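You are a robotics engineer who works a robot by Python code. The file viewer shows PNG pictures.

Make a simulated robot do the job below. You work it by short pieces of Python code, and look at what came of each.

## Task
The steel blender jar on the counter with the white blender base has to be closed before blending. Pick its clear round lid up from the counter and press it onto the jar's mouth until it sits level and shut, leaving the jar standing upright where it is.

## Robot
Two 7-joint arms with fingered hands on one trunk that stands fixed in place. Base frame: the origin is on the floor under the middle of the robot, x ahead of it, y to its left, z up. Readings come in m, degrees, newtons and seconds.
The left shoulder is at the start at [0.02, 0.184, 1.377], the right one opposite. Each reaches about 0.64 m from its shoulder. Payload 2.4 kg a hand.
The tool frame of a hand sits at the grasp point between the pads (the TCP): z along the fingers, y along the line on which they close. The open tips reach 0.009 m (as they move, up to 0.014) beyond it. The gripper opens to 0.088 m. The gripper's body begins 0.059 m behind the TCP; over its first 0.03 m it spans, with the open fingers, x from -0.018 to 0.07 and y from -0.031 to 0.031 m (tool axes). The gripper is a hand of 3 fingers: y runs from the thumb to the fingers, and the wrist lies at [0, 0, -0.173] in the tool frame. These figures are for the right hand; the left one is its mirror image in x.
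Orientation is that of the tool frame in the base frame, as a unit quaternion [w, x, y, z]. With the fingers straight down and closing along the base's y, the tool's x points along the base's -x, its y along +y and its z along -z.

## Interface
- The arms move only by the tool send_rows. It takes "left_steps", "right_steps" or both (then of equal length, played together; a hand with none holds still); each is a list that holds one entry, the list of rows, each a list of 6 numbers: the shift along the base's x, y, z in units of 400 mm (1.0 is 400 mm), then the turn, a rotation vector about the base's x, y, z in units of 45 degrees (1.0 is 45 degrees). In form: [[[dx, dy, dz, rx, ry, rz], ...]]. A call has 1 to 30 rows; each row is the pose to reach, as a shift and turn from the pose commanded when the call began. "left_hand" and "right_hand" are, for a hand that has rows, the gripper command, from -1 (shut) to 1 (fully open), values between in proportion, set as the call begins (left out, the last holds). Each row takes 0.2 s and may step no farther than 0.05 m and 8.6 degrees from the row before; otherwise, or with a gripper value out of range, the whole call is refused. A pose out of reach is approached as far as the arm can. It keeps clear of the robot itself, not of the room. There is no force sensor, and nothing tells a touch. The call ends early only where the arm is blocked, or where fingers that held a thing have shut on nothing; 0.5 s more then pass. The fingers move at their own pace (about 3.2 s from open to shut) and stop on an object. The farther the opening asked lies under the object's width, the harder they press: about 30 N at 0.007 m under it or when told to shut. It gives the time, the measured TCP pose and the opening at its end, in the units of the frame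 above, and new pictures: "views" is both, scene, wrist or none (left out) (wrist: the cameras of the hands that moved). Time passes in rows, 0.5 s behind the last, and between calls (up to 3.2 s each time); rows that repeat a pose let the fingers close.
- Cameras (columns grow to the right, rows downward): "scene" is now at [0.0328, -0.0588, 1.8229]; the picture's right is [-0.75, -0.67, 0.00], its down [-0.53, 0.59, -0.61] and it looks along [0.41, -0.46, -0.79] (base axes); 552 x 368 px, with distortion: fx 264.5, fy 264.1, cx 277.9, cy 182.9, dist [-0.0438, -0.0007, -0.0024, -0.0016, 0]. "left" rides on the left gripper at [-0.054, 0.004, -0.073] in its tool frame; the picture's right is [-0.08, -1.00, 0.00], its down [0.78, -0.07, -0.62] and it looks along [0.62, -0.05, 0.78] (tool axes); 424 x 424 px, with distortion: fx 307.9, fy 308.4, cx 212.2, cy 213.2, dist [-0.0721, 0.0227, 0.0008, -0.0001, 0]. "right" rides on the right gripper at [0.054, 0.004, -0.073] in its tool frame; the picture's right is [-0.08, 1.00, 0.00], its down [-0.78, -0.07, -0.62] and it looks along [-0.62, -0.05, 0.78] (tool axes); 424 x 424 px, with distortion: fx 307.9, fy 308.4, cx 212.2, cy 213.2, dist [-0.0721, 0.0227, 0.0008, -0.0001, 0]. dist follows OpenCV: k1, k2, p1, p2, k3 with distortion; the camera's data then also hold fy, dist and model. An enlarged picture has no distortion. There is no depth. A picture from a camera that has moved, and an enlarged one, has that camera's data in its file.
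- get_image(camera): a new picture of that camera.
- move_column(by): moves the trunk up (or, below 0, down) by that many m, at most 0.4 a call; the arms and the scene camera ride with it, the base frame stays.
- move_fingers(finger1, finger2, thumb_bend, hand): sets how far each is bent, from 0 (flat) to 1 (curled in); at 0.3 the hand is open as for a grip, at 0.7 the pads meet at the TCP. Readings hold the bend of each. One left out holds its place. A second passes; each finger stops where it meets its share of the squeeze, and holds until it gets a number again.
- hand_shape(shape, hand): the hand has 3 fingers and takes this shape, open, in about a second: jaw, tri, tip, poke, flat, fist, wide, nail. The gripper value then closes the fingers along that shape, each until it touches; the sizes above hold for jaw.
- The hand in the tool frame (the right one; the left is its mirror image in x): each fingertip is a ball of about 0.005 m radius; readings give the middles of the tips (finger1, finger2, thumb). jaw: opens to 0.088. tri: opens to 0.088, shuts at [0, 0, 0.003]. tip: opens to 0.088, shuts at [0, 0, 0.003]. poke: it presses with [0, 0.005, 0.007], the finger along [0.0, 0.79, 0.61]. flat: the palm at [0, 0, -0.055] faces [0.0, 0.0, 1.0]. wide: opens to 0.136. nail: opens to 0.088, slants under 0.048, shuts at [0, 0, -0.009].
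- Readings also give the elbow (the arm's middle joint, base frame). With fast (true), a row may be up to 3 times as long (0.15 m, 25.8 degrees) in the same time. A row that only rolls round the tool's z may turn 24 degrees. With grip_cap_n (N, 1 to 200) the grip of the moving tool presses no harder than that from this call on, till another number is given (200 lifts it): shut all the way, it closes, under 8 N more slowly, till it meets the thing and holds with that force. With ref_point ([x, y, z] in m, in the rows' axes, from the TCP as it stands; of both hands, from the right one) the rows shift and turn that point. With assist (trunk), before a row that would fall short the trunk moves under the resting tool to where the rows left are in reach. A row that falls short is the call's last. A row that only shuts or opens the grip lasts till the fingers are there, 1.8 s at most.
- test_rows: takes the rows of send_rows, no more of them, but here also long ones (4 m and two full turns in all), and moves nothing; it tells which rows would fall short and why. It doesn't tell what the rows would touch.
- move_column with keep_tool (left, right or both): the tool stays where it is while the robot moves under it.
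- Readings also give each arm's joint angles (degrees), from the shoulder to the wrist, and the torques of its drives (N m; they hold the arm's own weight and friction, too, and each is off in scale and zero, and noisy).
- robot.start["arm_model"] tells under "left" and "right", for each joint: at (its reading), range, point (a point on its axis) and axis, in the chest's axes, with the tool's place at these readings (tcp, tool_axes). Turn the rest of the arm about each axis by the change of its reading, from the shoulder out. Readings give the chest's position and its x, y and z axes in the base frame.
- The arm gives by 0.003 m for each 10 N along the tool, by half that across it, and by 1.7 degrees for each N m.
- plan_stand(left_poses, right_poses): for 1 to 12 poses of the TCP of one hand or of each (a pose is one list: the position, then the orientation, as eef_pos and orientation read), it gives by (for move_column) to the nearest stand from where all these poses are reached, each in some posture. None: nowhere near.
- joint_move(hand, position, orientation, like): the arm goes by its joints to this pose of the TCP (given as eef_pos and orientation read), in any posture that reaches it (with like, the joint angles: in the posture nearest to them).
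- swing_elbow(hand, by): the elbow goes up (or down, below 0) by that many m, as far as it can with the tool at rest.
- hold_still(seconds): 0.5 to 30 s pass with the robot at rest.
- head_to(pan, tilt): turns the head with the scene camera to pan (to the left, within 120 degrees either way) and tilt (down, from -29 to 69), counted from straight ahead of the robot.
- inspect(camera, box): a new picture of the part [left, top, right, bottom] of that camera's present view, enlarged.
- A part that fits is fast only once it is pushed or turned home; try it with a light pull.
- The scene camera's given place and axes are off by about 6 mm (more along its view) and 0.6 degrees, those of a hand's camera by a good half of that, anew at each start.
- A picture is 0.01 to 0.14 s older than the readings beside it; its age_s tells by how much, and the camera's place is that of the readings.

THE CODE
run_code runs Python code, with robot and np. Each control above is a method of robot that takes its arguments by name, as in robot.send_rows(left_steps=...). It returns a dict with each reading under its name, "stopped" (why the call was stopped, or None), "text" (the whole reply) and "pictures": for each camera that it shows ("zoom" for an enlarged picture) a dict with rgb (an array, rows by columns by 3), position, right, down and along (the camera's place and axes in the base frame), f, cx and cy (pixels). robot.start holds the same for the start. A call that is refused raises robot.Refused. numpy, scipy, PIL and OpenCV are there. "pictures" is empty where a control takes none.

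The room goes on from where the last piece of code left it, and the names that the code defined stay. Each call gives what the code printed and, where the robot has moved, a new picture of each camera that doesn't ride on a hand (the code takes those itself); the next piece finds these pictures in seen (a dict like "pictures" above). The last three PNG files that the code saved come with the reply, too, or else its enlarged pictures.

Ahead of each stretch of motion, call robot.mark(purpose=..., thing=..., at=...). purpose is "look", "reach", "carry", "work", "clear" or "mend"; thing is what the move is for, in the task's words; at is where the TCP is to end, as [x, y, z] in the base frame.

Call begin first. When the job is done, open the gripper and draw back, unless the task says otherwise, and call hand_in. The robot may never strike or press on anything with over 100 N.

Request:
begin()

```text
The code runs in /workdir/runs/start0.
clock: 0.0
left_eef_pos: [0.3247, -0.0142, 1.1884]
left_orientation: [0.0, 0.0, 1.0, 0.0]
left_opening: 0.088
left_shape: jaw
left_bend: [0.3, 0.3, 0.3]
left_fingertips: [[-0.007, 0.0491, 0.0033], [0.0083, 0.0487, 0.0039], [0.0002, -0.0498, 0.0032]]
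left_joint angles: [110.6, 3.7, 60.6, 89.5, 113.3, 64.2, -15.0]
left_joint torques: [9.33, 1.19, 2.25, -0.77, -0.08, 0.09, -0.02]
left_elbow: [0.2487, 0.1788, 1.448]
right_eef_pos: [0.1087, -0.4522, 1.1497]
right_orientation: [0.0, 0.0, 1.0, 0.0]
right_opening: 0.088
right_shape: jaw
right_bend: [0.3, 0.3, 0.3]
right_fingertips: [[0.0086, 0.0488, 0.0044], [-0.0077, 0.049, 0.0044], [-0.0006, -0.0504, 0.0027]]
right_joint angles: [121.3, 26.9, -66.9, 116.6, -103.5, 45.6, -42.0]
right_joint torques: [4.07, -2.13, -1.78, -0.88, -0.04, -0.02, 0.01]
right_elbow: [0.1994, -0.3157, 1.4764]
trunk travel left (down, up): [-0.59, 0.24]
chest position: [0.0001, 0.0002, 1.376]
chest axes: [[1.0, 0.0002, -0.0002], [-0.0002, 1.0, 0.0001], [0.0002, -0.0001, 1.0]]
head pan, tilt: [-48.2, 52.2]
at 0 s; pictures: scene
```

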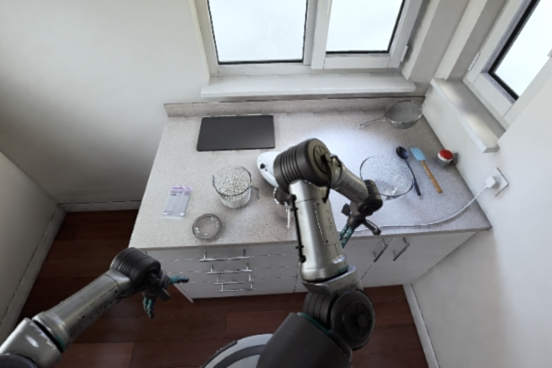

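```python
print(robot.start['text'])
print({k:v for k,v in robot.start['pictures']['scene'].items() if k!='rgb'})
print(robot.start['arm_model'])
from PIL import Image
def save(p,name,scale=1):
    im=Image.fromarray(p['rgb'])
    if scale!=1: im=im.resize((int(im.width*scale),int(im.height*scale)),Image.LANCZOS)
    im.save(name)
r=robot.inspect(camera='scene',box=[150,130,350,263])
z1=r['pictures']['zoom'];print({k:v for k,v in z1.items() if k!='rgb'}, z1['rgb'].shape)
save(z1,'a.png')
r=robot.get_image(camera='right');pr=r['pictures']['right'];save(pr,'b.png',2)
r=robot.get_image(camera='left');pl=r['pictures']['left'];save(pl,'c.png',2)
print({k:v for k,v in pr.items() if k!='rgb'})
```

```text
clock: 0.0
left_eef_pos: [0.3247, -0.0142, 1.1884]
left_orientation: [0.0, 0.0, 1.0, 0.0]
left_opening: 0.088
left_shape: jaw
left_bend: [0.3, 0.3, 0.3]
left_fingertips: [[-0.007, 0.0491, 0.0033], [0.0083, 0.0487, 0.0039], [0.0002, -0.0498, 0.0032]]
left_joint angles: [110.6, 3.7, 60.6, 89.5, 113.3, 64.2, -15.0]
left_joint torques: [9.33, 1.19, 2.25, -0.77, -0.08, 0.09, -0.02]
left_elbow: [0.2487, 0.1788, 1.448]
right_eef_pos: [0.1087, -0.4522, 1.1497]
right_orientation: [0.0, 0.0, 1.0, 0.0]
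right_opening: 0.088
right_shape: jaw
right_bend: [0.3, 0.3, 0.3]
right_fingertips: [[0.0086, 0.0488, 0.0044], [-0.0077, 0.049, 0.0044], [-0.0006, -0.0504, 0.0027]]
right_joint angles: [121.3, 26.9, -66.9, 116.6, -103.5, 45.6, -42.0]
right_joint torques: [4.07, -2.13, -1.78, -0.88, -0.04, -0.02, 0.01]
right_elbow: [0.1994, -0.3157, 1.4764]
trunk travel left (down, up): [-0.59, 0.24]
chest position: [0.0001, 0.0002, 1.376]
chest axes: [[1.0, 0.0002, -0.0002], [-0.0002, 1.0, 0.0001], [0.0002, -0.0001, 1.0]]
head pan, tilt: [-48.2, 52.2]
{'position': array([ 0.0328, -0.0588,  1.8229]), 'right': array([-7.454e-01, -6.666e-01,  1.000e-04]), 'down': array([-0.5267,  0.5889, -0.6131]), 'along': array([ 0.4086, -0.4571, -0.79  ]), 'f': 264.5, 'cx': 277.9, 'cy': 182.9, 'fy': 264.1, 'dist': array([-0.0438, -0.0007, -0.0024, -0.0016,  0.    ]), 'model': 'radial', 'age_s': 0.022}
{'left': {'at': [110.62, 3.68, 60.64, 89.49, 113.26, 64.18, -14.95], 'range': [[-66.0, 170.0], [-23.0, 147.0], [-147.0, 147.0], [2.0, 144.0], [-164.0, 164.0], [-115.0, 115.0], [-172.0, 172.0]], 'point': [[0.0197, 0.1234, 0.0002], [0.0197, 0.1845, 0.0002], [0.0867, 0.1891, 0.0254], [0.249, 0.1771, 0.0728], [0.2899, 0.1175, 0.0513], [0.3249, -0.013, -0.0141], [0.3249, -0.0129, -0.0691]], 'axis': [[0.0, -1.0, 0.0001], [-0.3523, 0.0001, 0.9359], [-0.9339, -0.0642, -0.3516], [0.2776, 0.4892, -0.8268], [-0.2334, 0.8692, 0.436], [0.9658, 0.2593, 0.0002], [0.0, -0.0005, 1.0]], 'slides': [False, False, False, False, False, False, False], 'tcp': [0.3249, -0.0129, -0.1872], 'tool_axes': [[-1.0, -0.0013, 0.0], [-0.0013, 1.0, 0.0005], [0.0, 0.0005, -1.0]]}, 'right': {'at': [121.27, 26.92, -66.95, 116.58, -103.5, 45.6, -42.03], 'range': [[-66.0, 170.0], [-23.0, 147.0], [-147.0, 147.0], [2.0, 144.0], [-164.0, 164.0], [-115.0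, 115.0], [-172.0, 172.0]], 'point': [[0.0197, -0.123, 0.0003], [0.0197, -0.1841, 0.0003], [0.0743, -0.2166, 0.0335], [0.1979, -0.3139, 0.0966], [0.1803, -0.3717, 0.0515], [0.1086, -0.4514, -0.0535], [0.1086, -0.4514, -0.1085]], 'axis': [[0.0, -1.0, 0.0001], [0.5192, -0.0001, -0.8546], [0.762, -0.4526, 0.463], [0.6293, 0.3491, -0.6944], [-0.4775, -0.5313, -0.6998], [0.7432, -0.6691, 0.0008], [0.0007, -0.0004, -1.0]], 'slides': [False, False, False, False, False, False, False], 'tcp': [0.1087, -0.4515, -0.2266], 'tool_axes': [[-1.0, -0.0006, -0.0007], [-0.0006, 1.0, -0.0004], [0.0007, -0.0004, -1.0]]}}
{'position': array([ 0.0328, -0.0588,  1.8229]), 'right': array([-7.454e-01, -6.666e-01,  1.000e-04]), 'down': array([-0.5267,  0.5889, -0.6131]), 'along': array([ 0.4086, -0.4571, -0.79  ]), 'f': 720.8, 'cx': 353.2, 'cy': 147.5, 'age_s': 0.022} (372, 552, 3)
{'position': array([ 0.0555, -0.4473,  1.2245]), 'right': array([ 8.560e-02,  9.964e-01, -3.000e-04]), 'down': array([ 0.7803, -0.0668,  0.6218]), 'along': array([ 0.6196, -0.0534, -0.7831]), 'f': 307.9, 'cx': 212.2, 'cy': 213.2, 'fy': 308.4, 'dist': array([-0.0721,  0.0227,  0.0008, -0.0001,  0.    ]), 'model': 'radial', 'age_s': 0.042}
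at 0 s; pictures: a.png, b.png, c.png
```

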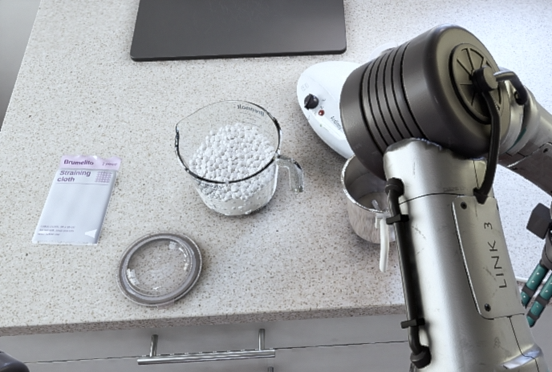

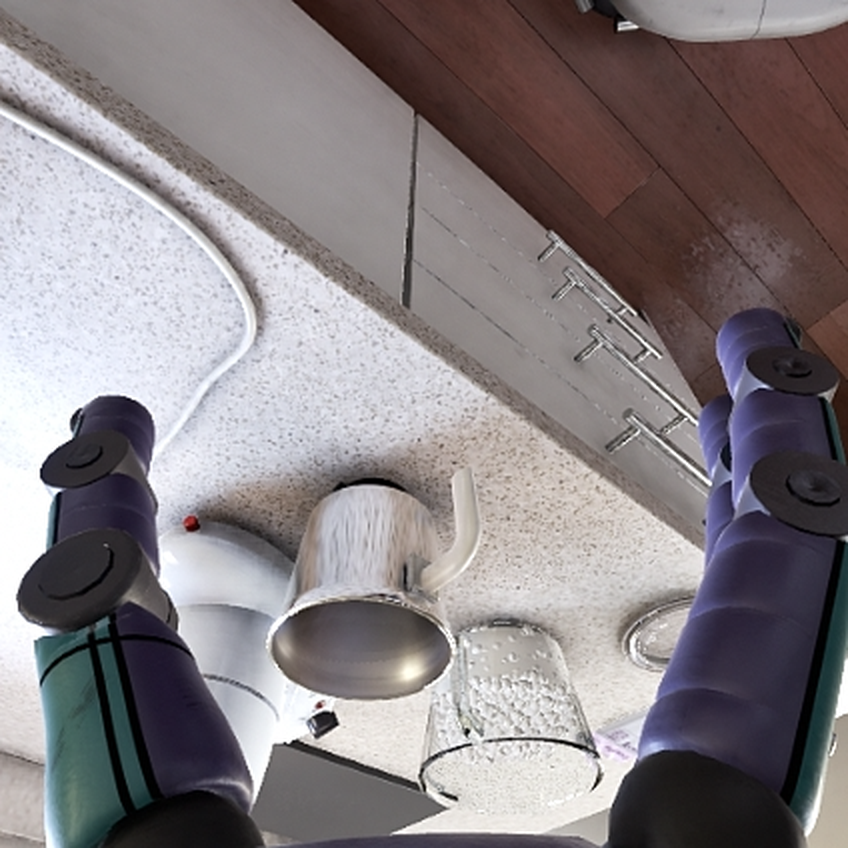

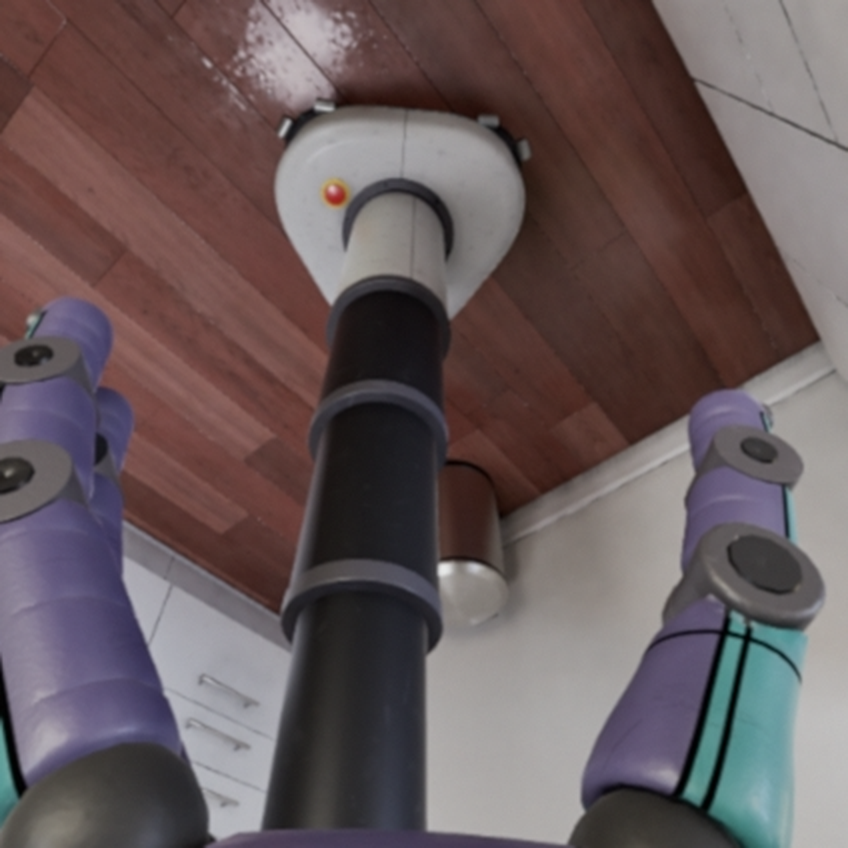

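```python
import cv2
def meta(p): return {k:v for k,v in p.items() if k!='rgb'}
def zoom(cam,box):
    return robot.inspect(camera=cam,box=box)['pictures']['zoom']
zl=zoom('scene',[177,207,237,247]);print(meta(zl),zl['rgb'].shape);save(zl,'a.png',2)
zj=zoom('right',[120,225,260,365]);print(meta(zj),zj['rgb'].shape);save(zj,'b.png',2)
zl2=zoom('right',[290,280,360,350]);print(meta(zl2),zl2['rgb'].shape);save(zl2,'c.png',2)
```

```text
{'position': array([ 0.0328, -0.0588,  1.8229]), 'right': array([-7.454e-01, -6.666e-01,  1.000e-04]), 'down': array([-0.5267,  0.5889, -0.6131]), 'along': array([ 0.4086, -0.4571, -0.79  ]), 'f': 2401.7, 'cx': 923.9, 'cy': -218.6, 'age_s': 0.022} (372, 552, 3)
{'position': array([ 0.0555, -0.4473,  1.2245]), 'right': array([ 8.560e-02,  9.964e-01, -3.000e-04]), 'down': array([ 0.7803, -0.0668,  0.6218]), 'along': array([ 0.6196, -0.0534, -0.7831]), 'f': 912.7, 'cx': 279.4, 'cy': -35.0, 'age_s': 0.042} (424, 424, 3)
{'position': array([ 0.0555, -0.4473,  1.2245]), 'right': array([ 8.560e-02,  9.964e-01, -3.000e-04]), 'down': array([ 0.7803, -0.0668,  0.6218]), 'along': array([ 0.6196, -0.0534, -0.7831]), 'f': 1773.6, 'cx': -451.6, 'cy': -385.7, 'age_s': 0.042} (424, 424, 3)
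at 0 s; pictures: a.png, b.png, c.png
```

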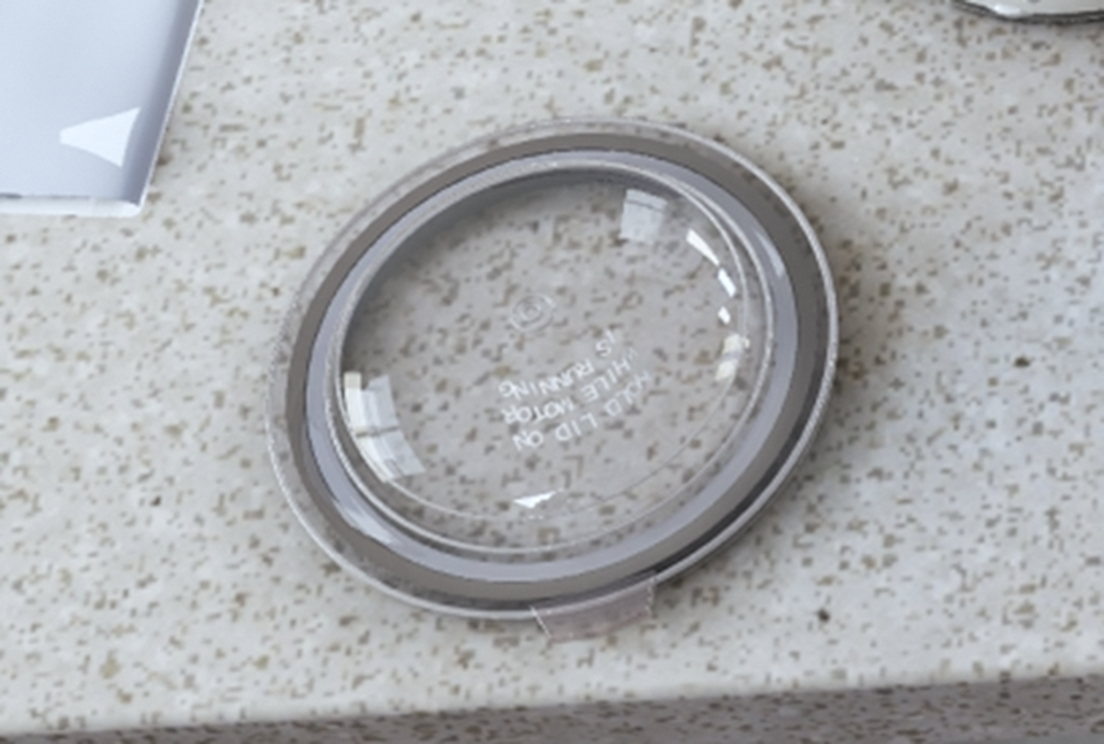

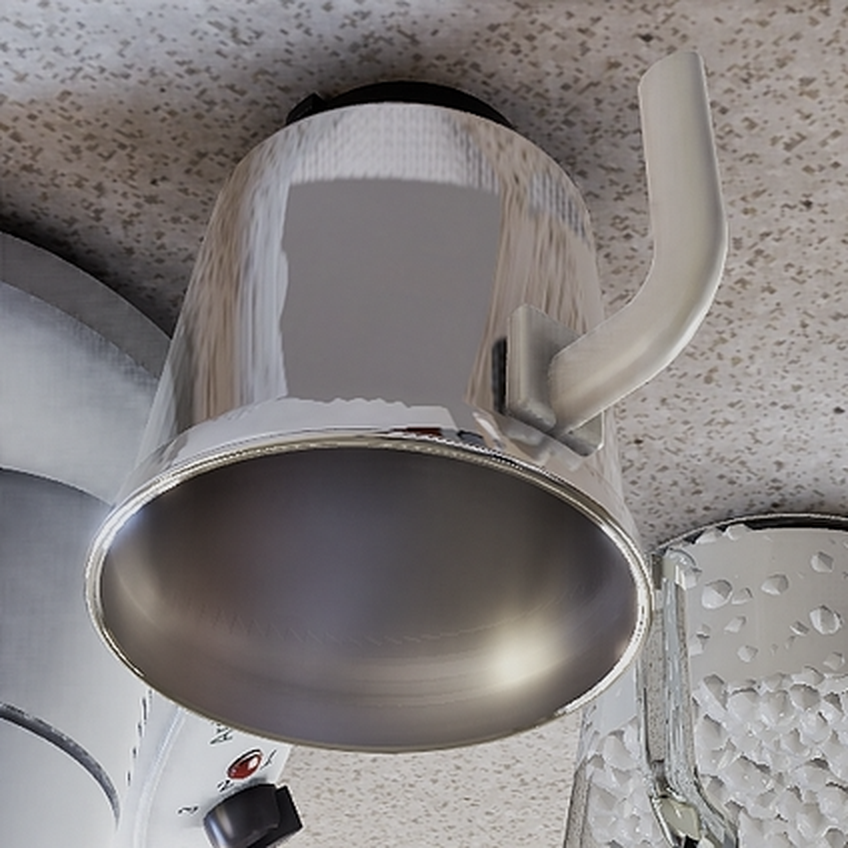

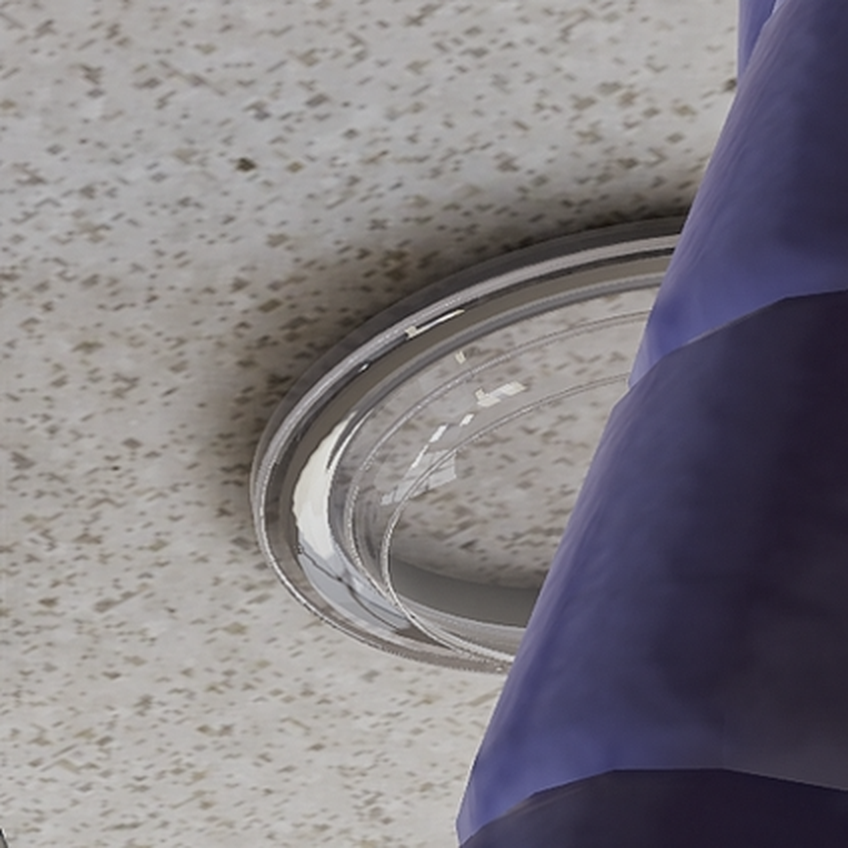

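```python
from scipy.spatial.transform import Rotation as Rot
from scipy.optimize import least_squares
def Rm(p):
    M=np.stack([p['right'],p['down'],p['along']],1).astype(float)
    u,s,vt=np.linalg.svd(M);return u@vt
def Km(p): return np.array([[p['f'],0,p['cx']],[0,p.get('fy',p['f']),p['cy']],[0,0,1.]])
def ray(p,uv):
    uv=np.array(uv,float).reshape(-1,1,2)
    n=cv2.undistortPoints(uv,Km(p),np.array(p.get('dist',np.zeros(5)),float)).reshape(-1,2)
    d=np.c_[n,np.ones(len(n))]@Rm(p).T
    return d/np.linalg.norm(d,axis=1)[:,None]
def onz(p,uv,z):
    d=ray(p,uv);o=np.array(p['position']);return o+d*((z-o[2])/d[:,2])[:,None]
def proj(p,X):
    X=np.array(X,float).reshape(-1,3);c=(X-p['position'])@Rm(p)
    return cv2.projectPoints(c,np.zeros(3),np.zeros(3),Km(p),np.array(p.get('dist',np.zeros(5)),float))[0].reshape(-1,2)
def proj(p,X):
    X=np.array(X,float).reshape(-1,3);c=(X-p['position'])@Rm(p)
    x=c[:,0]/c[:,2];y=c[:,1]/c[:,2]
    k1,k2,p1,p2,k3=p.get('dist',np.zeros(5));r2=x*x+y*y;s=1+k1*r2+k2*r2*r2+k3*r2**3
    xd=x*s+2*p1*x*y+p2*(r2+2*x*x);yd=y*s+p1*(r2+2*y*y)+2*p2*x*y
    return np.c_[p['f']*xd+p['cx'],p.get('fy',p['f'])*yd+p['cy']]
def tri(obs):
    A=np.zeros((3,3));b=np.zeros(3);L=[]
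    for p,uv in obs:
        d=ray(p,uv)[0];M=np.eye(3)-np.outer(d,d);A+=M;b+=M@p['position'];L.append((M,p['position']))
    X=np.linalg.solve(A,b);return X,[float(np.linalg.norm(M@(X-o))) for M,o in L]
def ortho(p,x0,x1,y0,y1,z,res=0.0005):
    xs=np.arange(x0,x1,res);ys=np.arange(y1,y0,-res)
    XX,YY=np.meshgrid(xs,ys);uv=proj(p,np.c_[XX.ravel(),YY.ravel(),np.full(XX.size,z)]).astype(np.float32)
    return cv2.remap(p['rgb'],uv[:,0].reshape(XX.shape),uv[:,1].reshape(XX.shape),cv2.INTER_CUBIC)
h=lambda u,v:((u+.5)/2-.5,(v+.5)/2-.5)
print(tri([(zl,h(823,616)),(zl2,h(245,164))]))
sc=robot.start['pictures']['scene']
print('red lamp',tri([(z1,(321.5,113)),(zj,h(244,766))]))
zj2=zoom('scene',[260,175,320,235]);print(meta(zj2),zj2['rgb'].shape);save(zj2,'a.png',2)
zc=zoom('scene',[215,200,305,260]);save(zc,'b.png',2)
zc2=zoom('right',[220,200,340,320]);save(zc2,'c.png',2)
```

```text
(array([ 0.52811161, -0.27936336,  0.8566917 ]), [0.03160110859573808, 0.031601108595738135])
red lamp (array([ 0.56367903, -0.58001466,  0.95939392]), [0.0031301206379149085, 0.0031301206379149324])
{'position': array([ 0.0328, -0.0588,  1.8229]), 'right': array([-7.454e-01, -6.666e-01,  1.000e-04]), 'down': array([-0.5267,  0.5889, -0.6131]), 'along': array([ 0.4086, -0.4571, -0.79  ]), 'f': 1631.8, 'cx': 200.6, 'cy': 48.6, 'age_s': 0.022} (372, 552, 3)
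at 0 s; pictures: a.png, b.png, c.png
```

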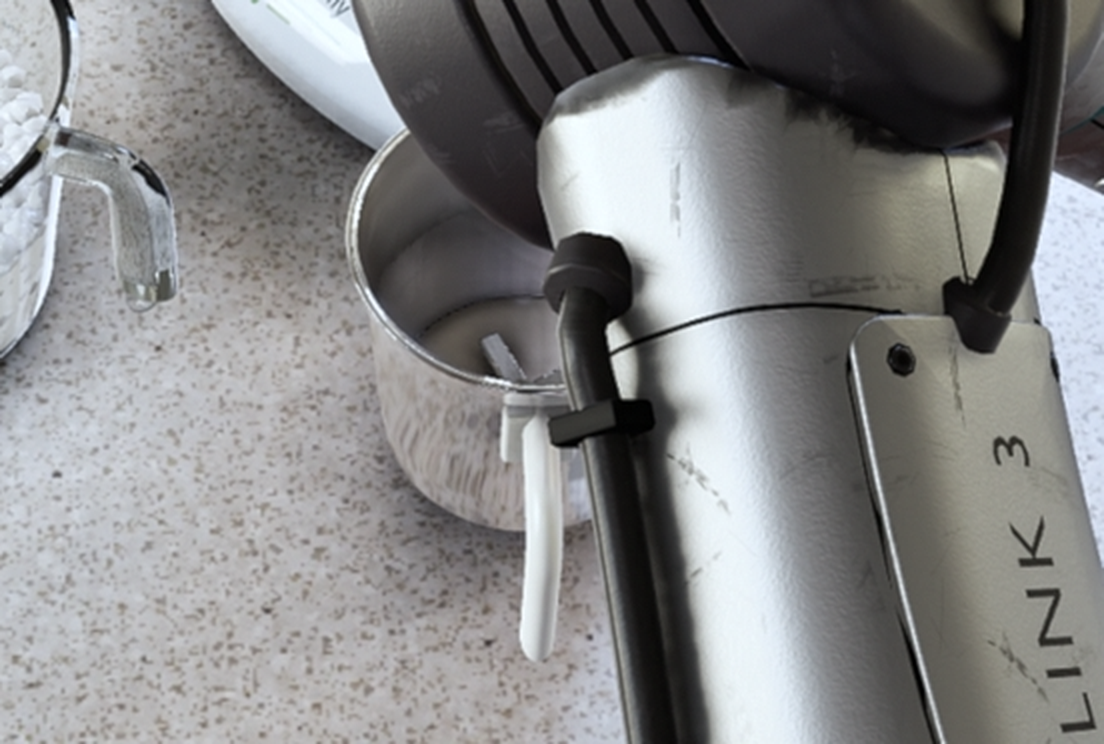

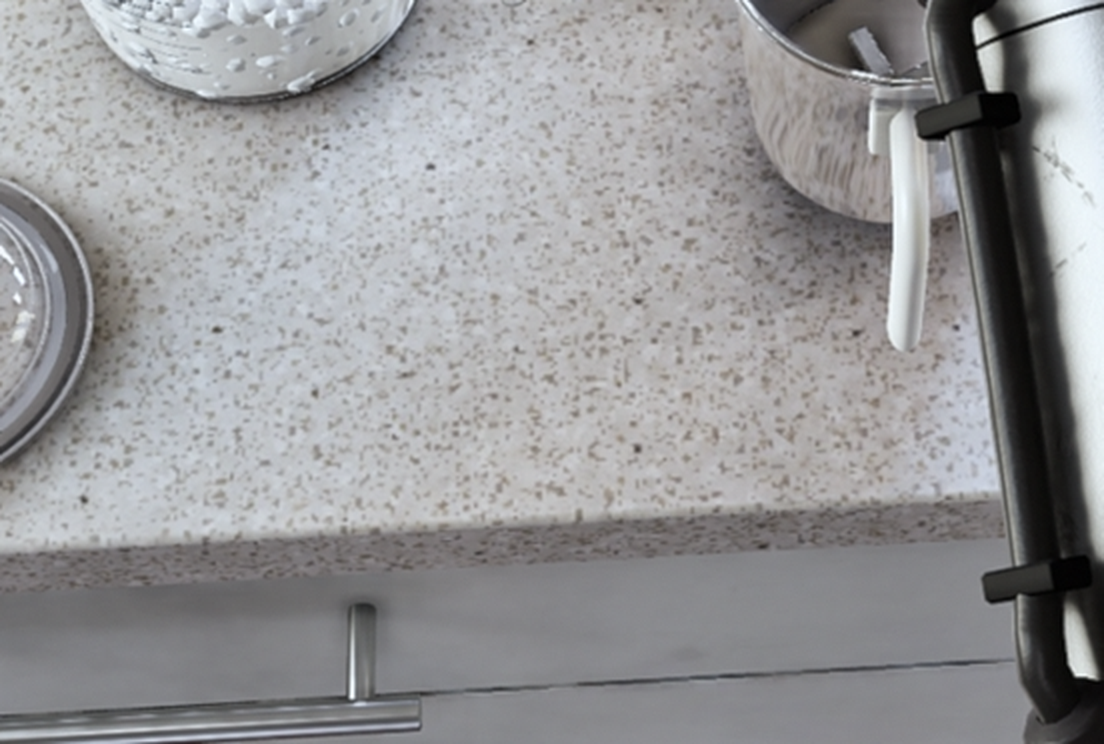

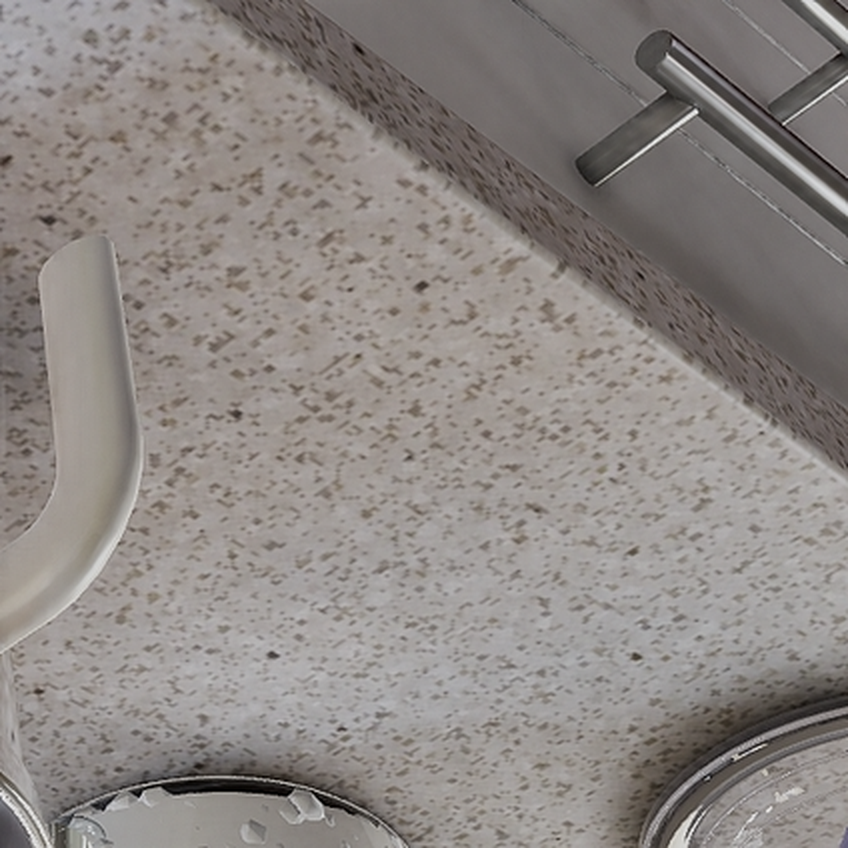

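```python
pairs=[((217,329),(636,657)),((431,166),(272,655)),((637,449),(421,287)),((638,300),(236,413)),((857,332),(47,220)),((326,146),(342,730))]
for a,b in pairs: print(tri([(zc,h(*a)),(zc2,h(*b))]))
def fitc(P):
    A=np.c_[2*P[:,0],2*P[:,1],np.ones(len(P))];s=np.linalg.lstsq(A,(P[:,:2]**2).sum(1),rcond=None)[0]
    r=np.sqrt(s[2]+s[0]**2+s[1]**2);return s[:2].round(4),round(r,4),np.round(np.std(np.linalg.norm(P[:,:2]-s[:2],axis=1)),5)
lid_out=[h(*q) for q in [(265,420),(280,330),(330,235),(420,160),(520,123),(600,116),(700,135),(790,200),(838,320),(815,430),(750,525),(680,575),(480,619),(380,595),(300,525)]]
jar_r=[h(*q) for q in [(84,590),(110,515),(200,455),(370,432),(520,462),(620,530),(654,605),(620,675),(520,735),(390,753),(250,735),(130,670)]]
jar_s=[h(*q) for q in [(405,130),(365,172),(346,235),(360,295),(400,347),(460,381),(520,393),(560,393)]]
for z in np.arange(0.88,0.95,0.01): print('lid',round(z,3),fitc(onz(zl,lid_out,z)))
for z in np.arange(0.98,1.08,0.01): print('jar',round(z,3),fitc(onz(zj,jar_r,z)),fitc(onz(zj2,jar_s,z)))
```

```text
(array([ 0.5000181 , -0.31419089,  0.89971367]), [0.0024915415635898513, 0.002491541563589874])
(array([ 0.49207236, -0.40305187,  0.89954447]), [0.0024342274211753925, 0.0024342274211754523])
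(array([ 0.37047486, -0.37338442,  0.89910169]), [0.002199534655948641, 0.00219953465594862])
(array([ 0.40614829, -0.41205549,  0.8988833 ]), [0.001954704257924965, 0.0019547042579249646])
(array([ 0.34560493, -0.45046682,  0.89893897]), [0.0018818848017528847, 0.0018818848017529454])
(array([ 0.52370397, -0.38504238,  0.89998038]), [0.0025635589525498993, 0.0025635589525501118])
lid 0.88 (array([ 0.5853, -0.2488]), np.float64(0.0625), np.float64(0.00053))
lid 0.89 (array([ 0.5794, -0.2468]), np.float64(0.0618), np.float64(0.00053))
lid 0.9 (array([ 0.5736, -0.2448]), np.float64(0.0612), np.float64(0.00052))
lid 0.91 (array([ 0.5677, -0.2427]), np.float64(0.0605), np.float64(0.00052))
lid 0.92 (array([ 0.5619, -0.2407]), np.float64(0.0599), np.float64(0.00051))
lid 0.93 (array([ 0.556 , -0.2387]), np.float64(0.0592), np.float64(0.0005))
lid 0.94 (array([ 0.5501, -0.2367]), np.float64(0.0585), np.float64(0.0005))
jar 0.98 (array([ 0.4542, -0.5278]), np.float64(0.0693), np.float64(0.0007)) (array([ 0.4009, -0.5321]), np.float64(0.0586), np.float64(0.00013))
jar 0.99 (array([ 0.4379, -0.5245]), np.float64(0.0665), np.float64(0.00067)) (array([ 0.3965, -0.5265]), np.float64(0.0579), np.float64(0.00013))
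jar 1.0 (array([ 0.4216, -0.5212]), np.float64(0.0636), np.float64(0.00064)) (array([ 0.3922, -0.5209]), np.float64(0.0572), np.float64(0.00013))
jar 1.01 (array([ 0.4053, -0.5179]), np.float64(0.0608), np.float64(0.00061)) (array([ 0.3878, -0.5153]), np.float64(0.0565), np.float64(0.00013))
jar 1.02 (array([ 0.3889, -0.5146]), np.float64(0.058), np.float64(0.00058)) (array([ 0.3834, -0.5096]), np.float64(0.0558), np.float64(0.00013))
jar 1.03 (array([ 0.3726, -0.5113]), np.float64(0.0551), np.float64(0.00056)) (array([ 0.3791, -0.504 ]), np.float64(0.0551), np.float64(0.00013))
jar 1.04 (array([ 0.3563, -0.508 ]), np.float64(0.0523), np.float64(0.00053)) (array([ 0.3747, -0.4984]), np.float64(0.0544), np.float64(0.00012))
jar 1.05 (array([ 0.34  , -0.5047]), np.float64(0.0495), np.float64(0.0005)) (array([ 0.3703, -0.4928]), np.float64(0.0537), np.float64(0.00012))
jar 1.06 (array([ 0.3237, -0.5014]), np.float64(0.0466), np.float64(0.00047)) (array([ 0.366 , -0.4872]), np.float64(0.053), np.float64(0.00012))
jar 1.07 (array([ 0.3074, -0.4981]), np.float64(0.0438), np.float64(0.00044)) (array([ 0.3616, -0.4816]), np.float64(0.0523), np.float64(0.00012))
jar 1.08 (array([ 0.2911, -0.4948]), np.float64(0.0409), np.float64(0.00041)) (array([ 0.3572, -0.4759]), np.float64(0.0516), np.float64(0.00012))
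at 0 s; pictures: none, as the robot has not moved
```

```python
def quat(R):
    q=Rot.from_matrix(R).as_quat();return [float(q[3]),float(q[0]),float(q[1]),float(q[2])]
def Rq(q): return Rot.from_quat([q[1],q[2],q[3],q[0]]).as_matrix()
R0=np.diag([-1.,1,-1])
def ori(az,tilt,roll=0):
    # fingers lean outward along azimuth az by tilt; roll about the tool z
    return Rot.from_euler('z',az,degrees=True).as_matrix()@Rot.from_euler('y',-tilt,degrees=True).as_matrix()@R0@Rot.from_euler('z',roll,degrees=True).as_matrix()
print(ori(0,40).round(2))
for roll in (0,180):
  for tilt in (0,20,25,30,33,36,40,45,50,60):
    r=robot.plan_stand(right_poses=[[0.568,-0.243,0.912]+quat(ori(-6,tilt,roll))])
    print('lid',roll,tilt,r['text'].replace('\n',' | ')[:200])
for roll in (0,180):
  for tilt in (0,5,10,15,20,30,40):
    r=robot.plan_stand(right_poses=[[0.381,-0.51,1.035]+quat(ori(-42,tilt,roll))])
    print('jar',roll,tilt,r['text'].replace('\n',' | ')[:200])
zl=zoom('scene',[186,210,228,244]);print(meta(zl),zl['rgb'].shape);save(zl,'a.png',2)
zl2=zoom('right',[305,290,355,340]);print(meta(zl2),zl2['rgb'].shape);save(zl2,'b.png',2)
zh=zoom('scene',[105,245,205,325]);save(zh,'c.png',2)
```

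```text
[[-0.77  0.    0.64]
 [ 0.    1.    0.  ]
 [-0.64  0.   -0.77]]
lid 0 0 by: None
lid 0 20 by: None
lid 0 25 by: None
lid 0 30 by: None
lid 0 33 by: None
lid 0 36 by: None
lid 0 40 by: None
lid 0 45 by: -0.3
lid 0 50 by: -0.3
lid 0 60 by: -0.4
lid 180 0 by: None
lid 180 20 by: None
lid 180 25 by: None
lid 180 30 by: None
lid 180 33 by: None
lid 180 36 by: None
lid 180 40 by: None
lid 180 45 by: -0.3
lid 180 50 by: -0.3
lid 180 60 by: -0.4
jar 0 0 by: None
jar 0 5 by: None
jar 0 10 by: None
jar 0 15 by: None
jar 0 20 by: -0.2
jar 0 30 by: -0.2
jar 0 40 by: -0.2
jar 180 0 by: None
jar 180 5 by: None
jar 180 10 by: None
jar 180 15 by: None
jar 180 20 by: -0.2
jar 180 30 by: -0.2
jar 180 40 by: -0.2
{'position': array([ 0.0328, -0.0588,  1.8229]), 'right': array([-7.454e-01, -6.666e-01,  1.000e-04]), 'down': array([-0.5267,  0.5889, -0.6131]), 'along': array([ 0.4086, -0.4571, -0.79  ]), 'f': 2852.4, 'cx': 1044.1, 'cy': -294.1, 'age_s': 0.022} (372, 552, 3)
{'position': array([ 0.0555, -0.4473,  1.2245]), 'right': array([ 8.560e-02,  9.964e-01, -3.000e-04]), 'down': array([ 0.7803, -0.0668,  0.6218]), 'along': array([ 0.6196, -0.0534, -0.7831]), 'f': 2477.8, 'cx': -754.6, 'cy': -621.6, 'age_s': 0.042} (424, 424, 3)
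at 0 s; pictures: scene, a.png, b.png, c.png
```

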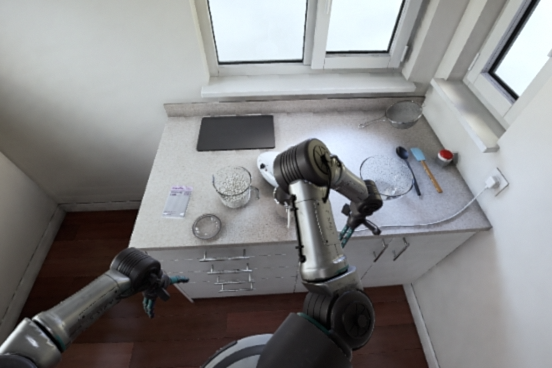

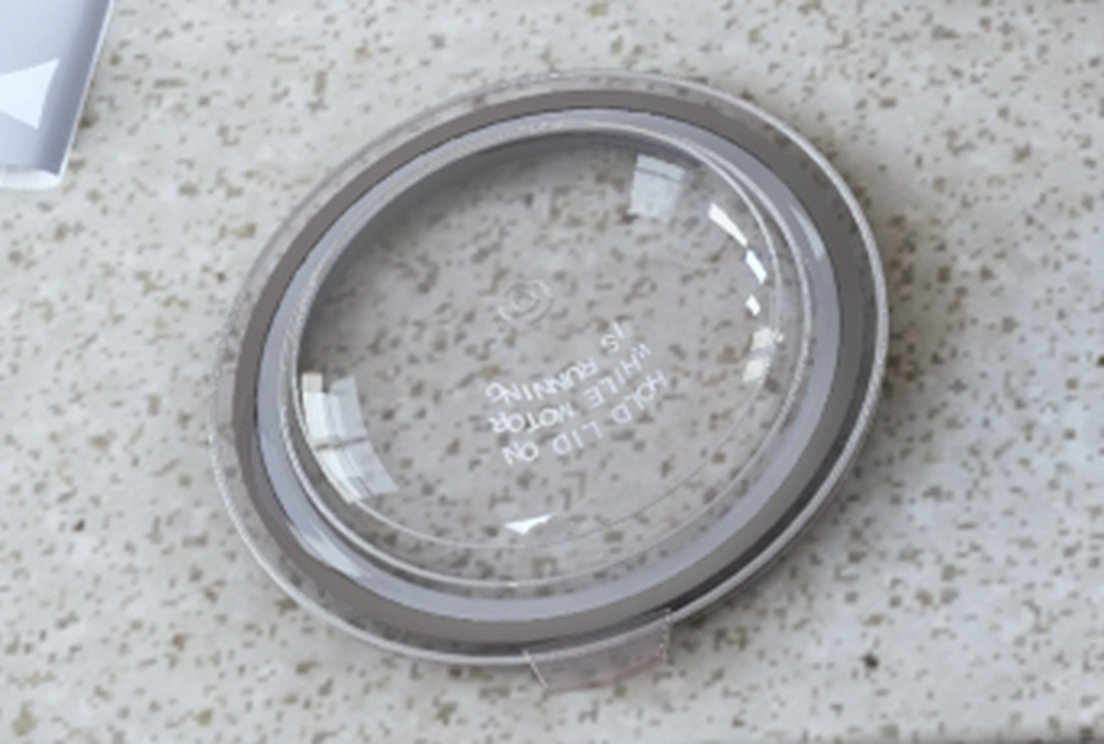

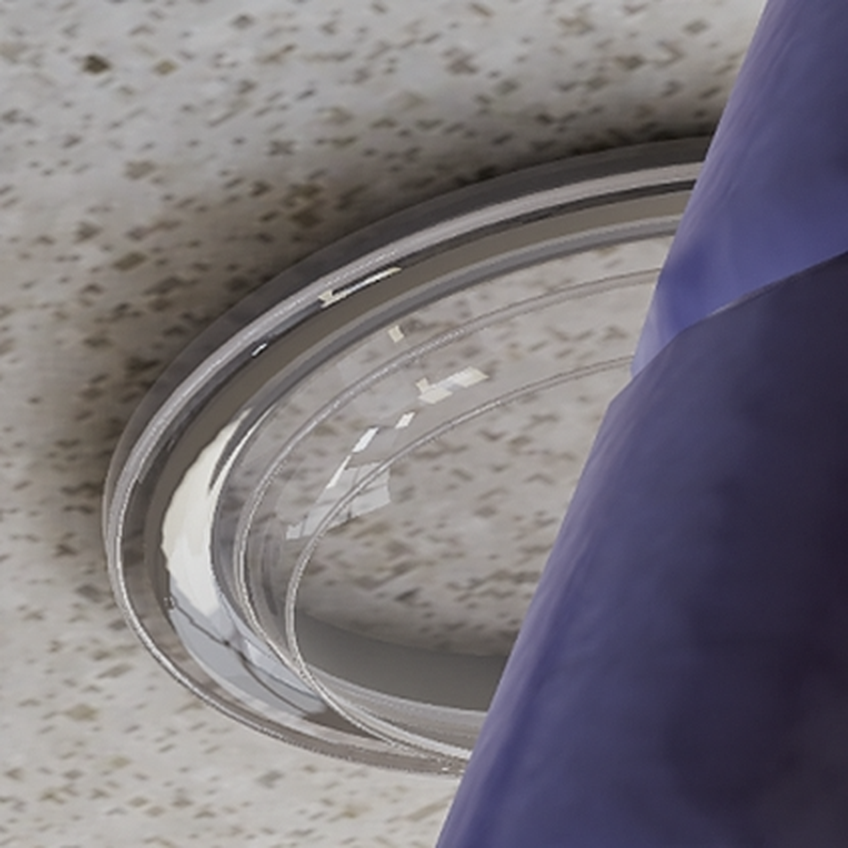

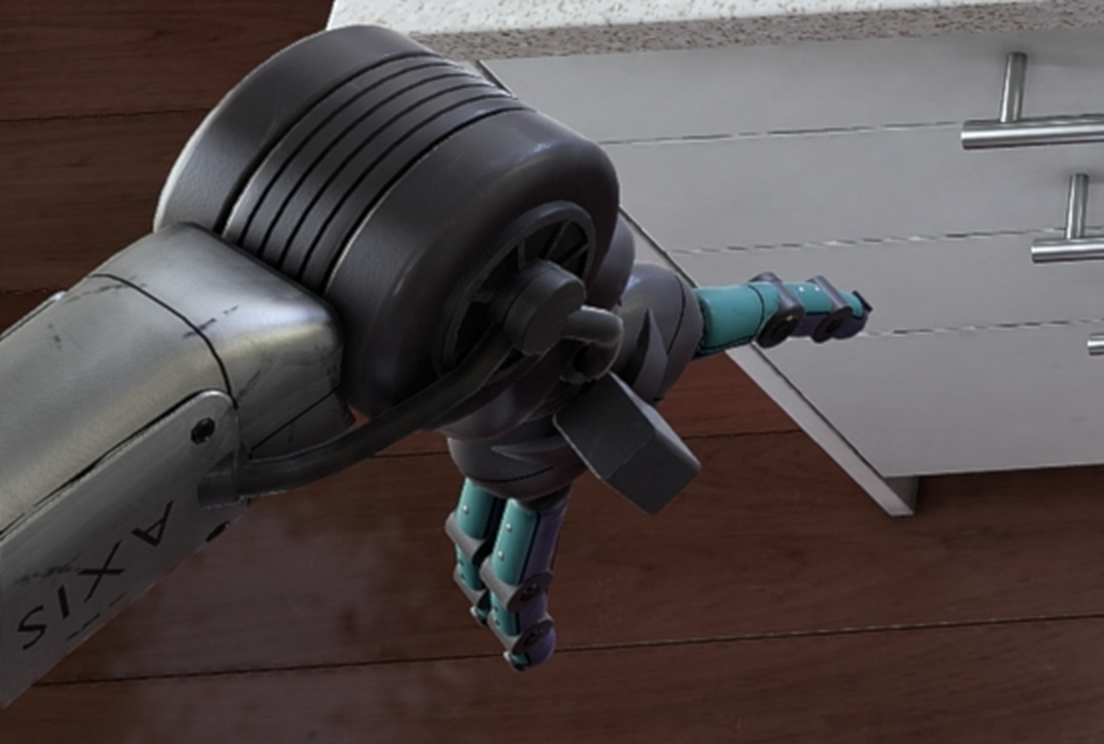

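```python
print(proj(zh,[pl['position'],[0.3247,-0.0142,1.1884],[0.3247,-0.0142,1.1884+0.073],[0.3247-0.054,-0.0142,1.1884+0.073]])*2)
# align the scene camera to the right camera using the specks
rings={
'outer':([(208,430),(222,340),(270,240),(380,130),(480,84),(600,68),(720,90),(830,170),(887,320),(860,450),(780,555),(690,618),(470,666),(350,640),(250,555)],
 [(690,168),(560,190),(430,232),(300,297),(200,375),(135,460),(112,540),(135,620),(200,690),(300,742),(400,768),(455,775)]),
'base':([(282,420),(290,340),(330,260),(410,175),(540,122),(620,120),(710,150),(780,215),(808,310),(790,400),(720,500),(620,565),(515,586),(410,565),(320,505)],
 [(655,272),(540,298),(430,345),(330,410),(265,485),(240,560),(255,620),(300,675)]),
'top':([(295,400),(680,148),(750,205),(781,300),(760,395),(700,470),(610,528),(510,547),(420,535),(350,495)],
 [(630,358),(530,388),(430,440),(345,500),(298,570),(291,630),(320,690),(400,745),(460,765)]),
'low':([],[(710,135),(600,148),(470,185),(340,248),(220,325),(140,405),(104,490)])}
for k,(a,b) in rings.items():
    for z in (0.90,0.905,0.91,0.915,0.92,0.925,0.93):
        print(k,z,fitc(onz(zl,[h(*q) for q in a],z)) if a else '',fitc(onz(zl2,[h(*q) for q in b],z)))
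for z in (0.92,0.93,0.94):print('apex',onz(zl,h(524,301),z))
```

```text
[[454.5544763  241.57941008]
 [700.1471933  459.06189004]
 [598.97027395 375.51472116]
 [732.95669217 540.86167732]]
outer 0.9 (array([ 0.5735, -0.2448]), np.float64(0.061), np.float64(0.00053)) (array([ 0.5883, -0.2402]), np.float64(0.0632), np.float64(0.00032))
outer 0.905 (array([ 0.5706, -0.2438]), np.float64(0.0607), np.float64(0.00053)) (array([ 0.58  , -0.2434]), np.float64(0.0622), np.float64(0.00031))
outer 0.91 (array([ 0.5677, -0.2428]), np.float64(0.0603), np.float64(0.00053)) (array([ 0.5718, -0.2466]), np.float64(0.0612), np.float64(0.00031))
outer 0.915 (array([ 0.5647, -0.2418]), np.float64(0.06), np.float64(0.00052)) (array([ 0.5636, -0.2497]), np.float64(0.0602), np.float64(0.0003))
outer 0.92 (array([ 0.5618, -0.2407]), np.float64(0.0597), np.float64(0.00052)) (array([ 0.5554, -0.2529]), np.float64(0.0593), np.float64(0.0003))
outer 0.925 (array([ 0.5589, -0.2397]), np.float64(0.0593), np.float64(0.00052)) (array([ 0.5472, -0.2561]), np.float64(0.0583), np.float64(0.00029))
outer 0.93 (array([ 0.5559, -0.2387]), np.float64(0.059), np.float64(0.00052)) (array([ 0.539 , -0.2593]), np.float64(0.0573), np.float64(0.00029))
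base 0.9 (array([ 0.5757, -0.246 ]), np.float64(0.0473), np.float64(0.00044)) (array([ 0.5938, -0.2379]), np.float64(0.0502), np.float64(0.00018))
base 0.905 (array([ 0.5728, -0.245 ]), np.float64(0.047), np.float64(0.00044)) (array([ 0.5855, -0.2411]), np.float64(0.0494), np.float64(0.00017))
base 0.91 (array([ 0.5698, -0.2439]), np.float64(0.0468), np.float64(0.00043)) (array([ 0.5772, -0.2443]), np.float64(0.0487), np.float64(0.00017))
base 0.915 (array([ 0.5669, -0.2429]), np.float64(0.0465), np.float64(0.00043)) (array([ 0.569 , -0.2476]), np.float64(0.0479), np.float64(0.00017))
base 0.92 (array([ 0.564 , -0.2419]), np.float64(0.0463), np.float64(0.00043)) (array([ 0.5607, -0.2508]), np.float64(0.0471), np.float64(0.00016))
base 0.925 (array([ 0.561 , -0.2409]), np.float64(0.046), np.float64(0.00043)) (array([ 0.5524, -0.254 ]), np.float64(0.0463), np.float64(0.00016))
base 0.93 (array([ 0.5581, -0.2399]), np.float64(0.0458), np.float64(0.00042)) (array([ 0.5441, -0.2572]), np.float64(0.0456), np.float64(0.00016))
top 0.9 (array([ 0.5792, -0.2469]), np.float64(0.0435), np.float64(0.00031)) (array([ 0.6058, -0.234 ]), np.float64(0.0467), np.float64(0.00022))
top 0.905 (array([ 0.5762, -0.2459]), np.float64(0.0433), np.float64(0.00031)) (array([ 0.5973, -0.2372]), np.float64(0.046), np.float64(0.00022))
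top 0.91 (array([ 0.5733, -0.2449]), np.float64(0.043), np.float64(0.0003)) (array([ 0.5888, -0.2405]), np.float64(0.0453), np.float64(0.00021))
top 0.915 (array([ 0.5703, -0.2439]), np.float64(0.0428), np.float64(0.0003)) (array([ 0.5804, -0.2438]), np.float64(0.0445), np.float64(0.00021))
top 0.92 (array([ 0.5673, -0.2428]), np.float64(0.0426), np.float64(0.0003)) (array([ 0.5719, -0.2471]), np.float64(0.0438), np.float64(0.00021))
top 0.925 (array([ 0.5644, -0.2418]), np.float64(0.0423), np.float64(0.0003)) (array([ 0.5634, -0.2504]), np.float64(0.0431), np.float64(0.0002))
top 0.93 (array([ 0.5614, -0.2408]), np.float64(0.0421), np.float64(0.0003)) (array([ 0.5549, -0.2537]), np.float64(0.0424), np.float64(0.0002))
low 0.9  (array([ 0.5839, -0.2412]), np.float64(0.0642), np.float64(0.00043))
low 0.905  (array([ 0.5757, -0.2444]), np.float64(0.0632), np.float64(0.00042))
low 0.91  (array([ 0.5676, -0.2476]), np.float64(0.0622), np.float64(0.00041))
low 0.915  (array([ 0.5595, -0.2508]), np.float64(0.0612), np.float64(0.00041))
low 0.92  (array([ 0.5513, -0.2539]), np.float64(0.0602), np.float64(0.0004))
low 0.925  (array([ 0.5432, -0.2571]), np.float64(0.0592), np.float64(0.00039))
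low 0.93  (array([ 0.535 , -0.2603]), np.float64(0.0582), np.float64(0.00039))
apex [[ 0.57421773 -0.24488173  0.92      ]]
apex [[ 0.5682213 -0.2428208  0.93     ]]
apex [[ 0.56222486 -0.24075987  0.94      ]]
at 0 s; pictures: none, as the robot has not moved
```

```python
P0=np.array(robot.start['right_eef_pos']);Rr=Rq(robot.start['right_orientation'])
def tool_on_x(p,uv,x,P,R):
    o=R.T@(p['position']-P);d=ray(p,uv)@R;return o+d*((x-o[0])/d[:,0])[:,None]
print('cam in tool',Rr.T@(pr['position']-P0))
for x in (0.015,0.017): print('f1',x,tool_on_x(pr,[h(793,368),h(815,486)],x,P0,Rr).round(4))
for x in (0.007,0.009): print('th',x,tool_on_x(pr,[h(83,455),h(78,570)],x,P0,Rr).round(4))
print(proj(pr,P0+np.array(robot.start['right_fingertips'])@Rr.T)*2)
print('thumb inner outline',tool_on_x(pr,[h(*q) for q in [(115,395),(150,410),(156,440),(152,470),(158,520),(160,570),(205,620),(235,700),(252,800)]],0.0,P0,Rr).round(4))
print('thumb outer outline',tool_on_x(pr,[h(*q) for q in [(72,415),(70,435),(52,495),(47,550),(35,640),(47,800)]],0.0,P0,Rr).round(4))
print('edge',onz(zc,[h(0,552),h(500,525),h(1000,497)],0.8995))
print('tab',onz(zl,[h(524,652),h(548,694),h(668,664),h(668,612)],0.913))
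print('jug',fitc(onz(z1,[(176,140),(186,170),(225,183),(265,170),(280,135),(265,108),(235,99),(200,108)],1.02)), onz(z1,[(300,190),(297,165)],1.0))
def enh(p,name,s=2):
    lab=cv2.cvtColor(p['rgb'],cv2.COLOR_RGB2LAB);lab[...,0]=cv2.createCLAHE(3,(4,4)).apply(lab[...,0])
    save({'rgb':cv2.cvtColor(lab,cv2.COLOR_LAB2RGB)},name,s)
enh(zl2,'a.png');
zh=zoom('scene',[325,185,395,255]);save(zh,'b.png',2)
zt=zoom('right',[0,180,140,320]);save(zt,'c.png',2)
```

```text
cam in tool [ 0.0532  0.0049 -0.0748]
f1 0.015 [[ 0.015   0.0411 -0.0206]
 [ 0.015   0.0348 -0.0381]]
f1 0.017 [[ 0.017   0.0392 -0.0235]
 [ 0.017   0.0332 -0.04  ]]
th 0.007 [[ 0.007  -0.0424 -0.0174]
 [ 0.007  -0.0345 -0.0359]]
th 0.009 [[ 0.009  -0.0403 -0.0199]
 [ 0.009  -0.0328 -0.0376]]
[[752.51948185 306.47577998]
 [729.91605656 397.407847  ]
 [109.61457502 410.79578603]]
thumb inner outline [[ 0.     -0.0509  0.0064]
 [ 0.     -0.0429  0.0014]
 [ 0.     -0.0392 -0.0064]
 [ 0.     -0.0374 -0.013 ]
 [ 0.     -0.0332 -0.0226]
 [-0.     -0.0302 -0.0306]
 [ 0.     -0.0228 -0.0376]
 [ 0.     -0.0174 -0.0465]
 [ 0.     -0.0139 -0.0553]]
thumb outer outline [[ 0.     -0.0562  0.0016]
 [ 0.     -0.054  -0.0037]
 [ 0.     -0.0503 -0.0169]
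 [ 0.     -0.0461 -0.0267]
 [ 0.     -0.0412 -0.0393]
 [ 0.     -0.032  -0.0551]]
edge [[ 0.49063605 -0.21600326  0.8995    ]
 [ 0.38256954 -0.32461442  0.8995    ]
 [ 0.27350975 -0.43469805  0.8995    ]]
tab [[ 0.52418859 -0.20295749  0.913     ]
 [ 0.51492004 -0.20075484  0.913     ]
 [ 0.50389692 -0.218097    0.913     ]
 [ 0.51151495 -0.22438015  0.913     ]]
jug (array([ 0.59 , -0.416]), np.float64(0.0757), np.float64(0.00127)) [[ 0.46365839 -0.43047208  1.        ]
 [ 0.49688744 -0.45833427  1.        ]]
at 0 s; pictures: a.png, b.png, c.png
```

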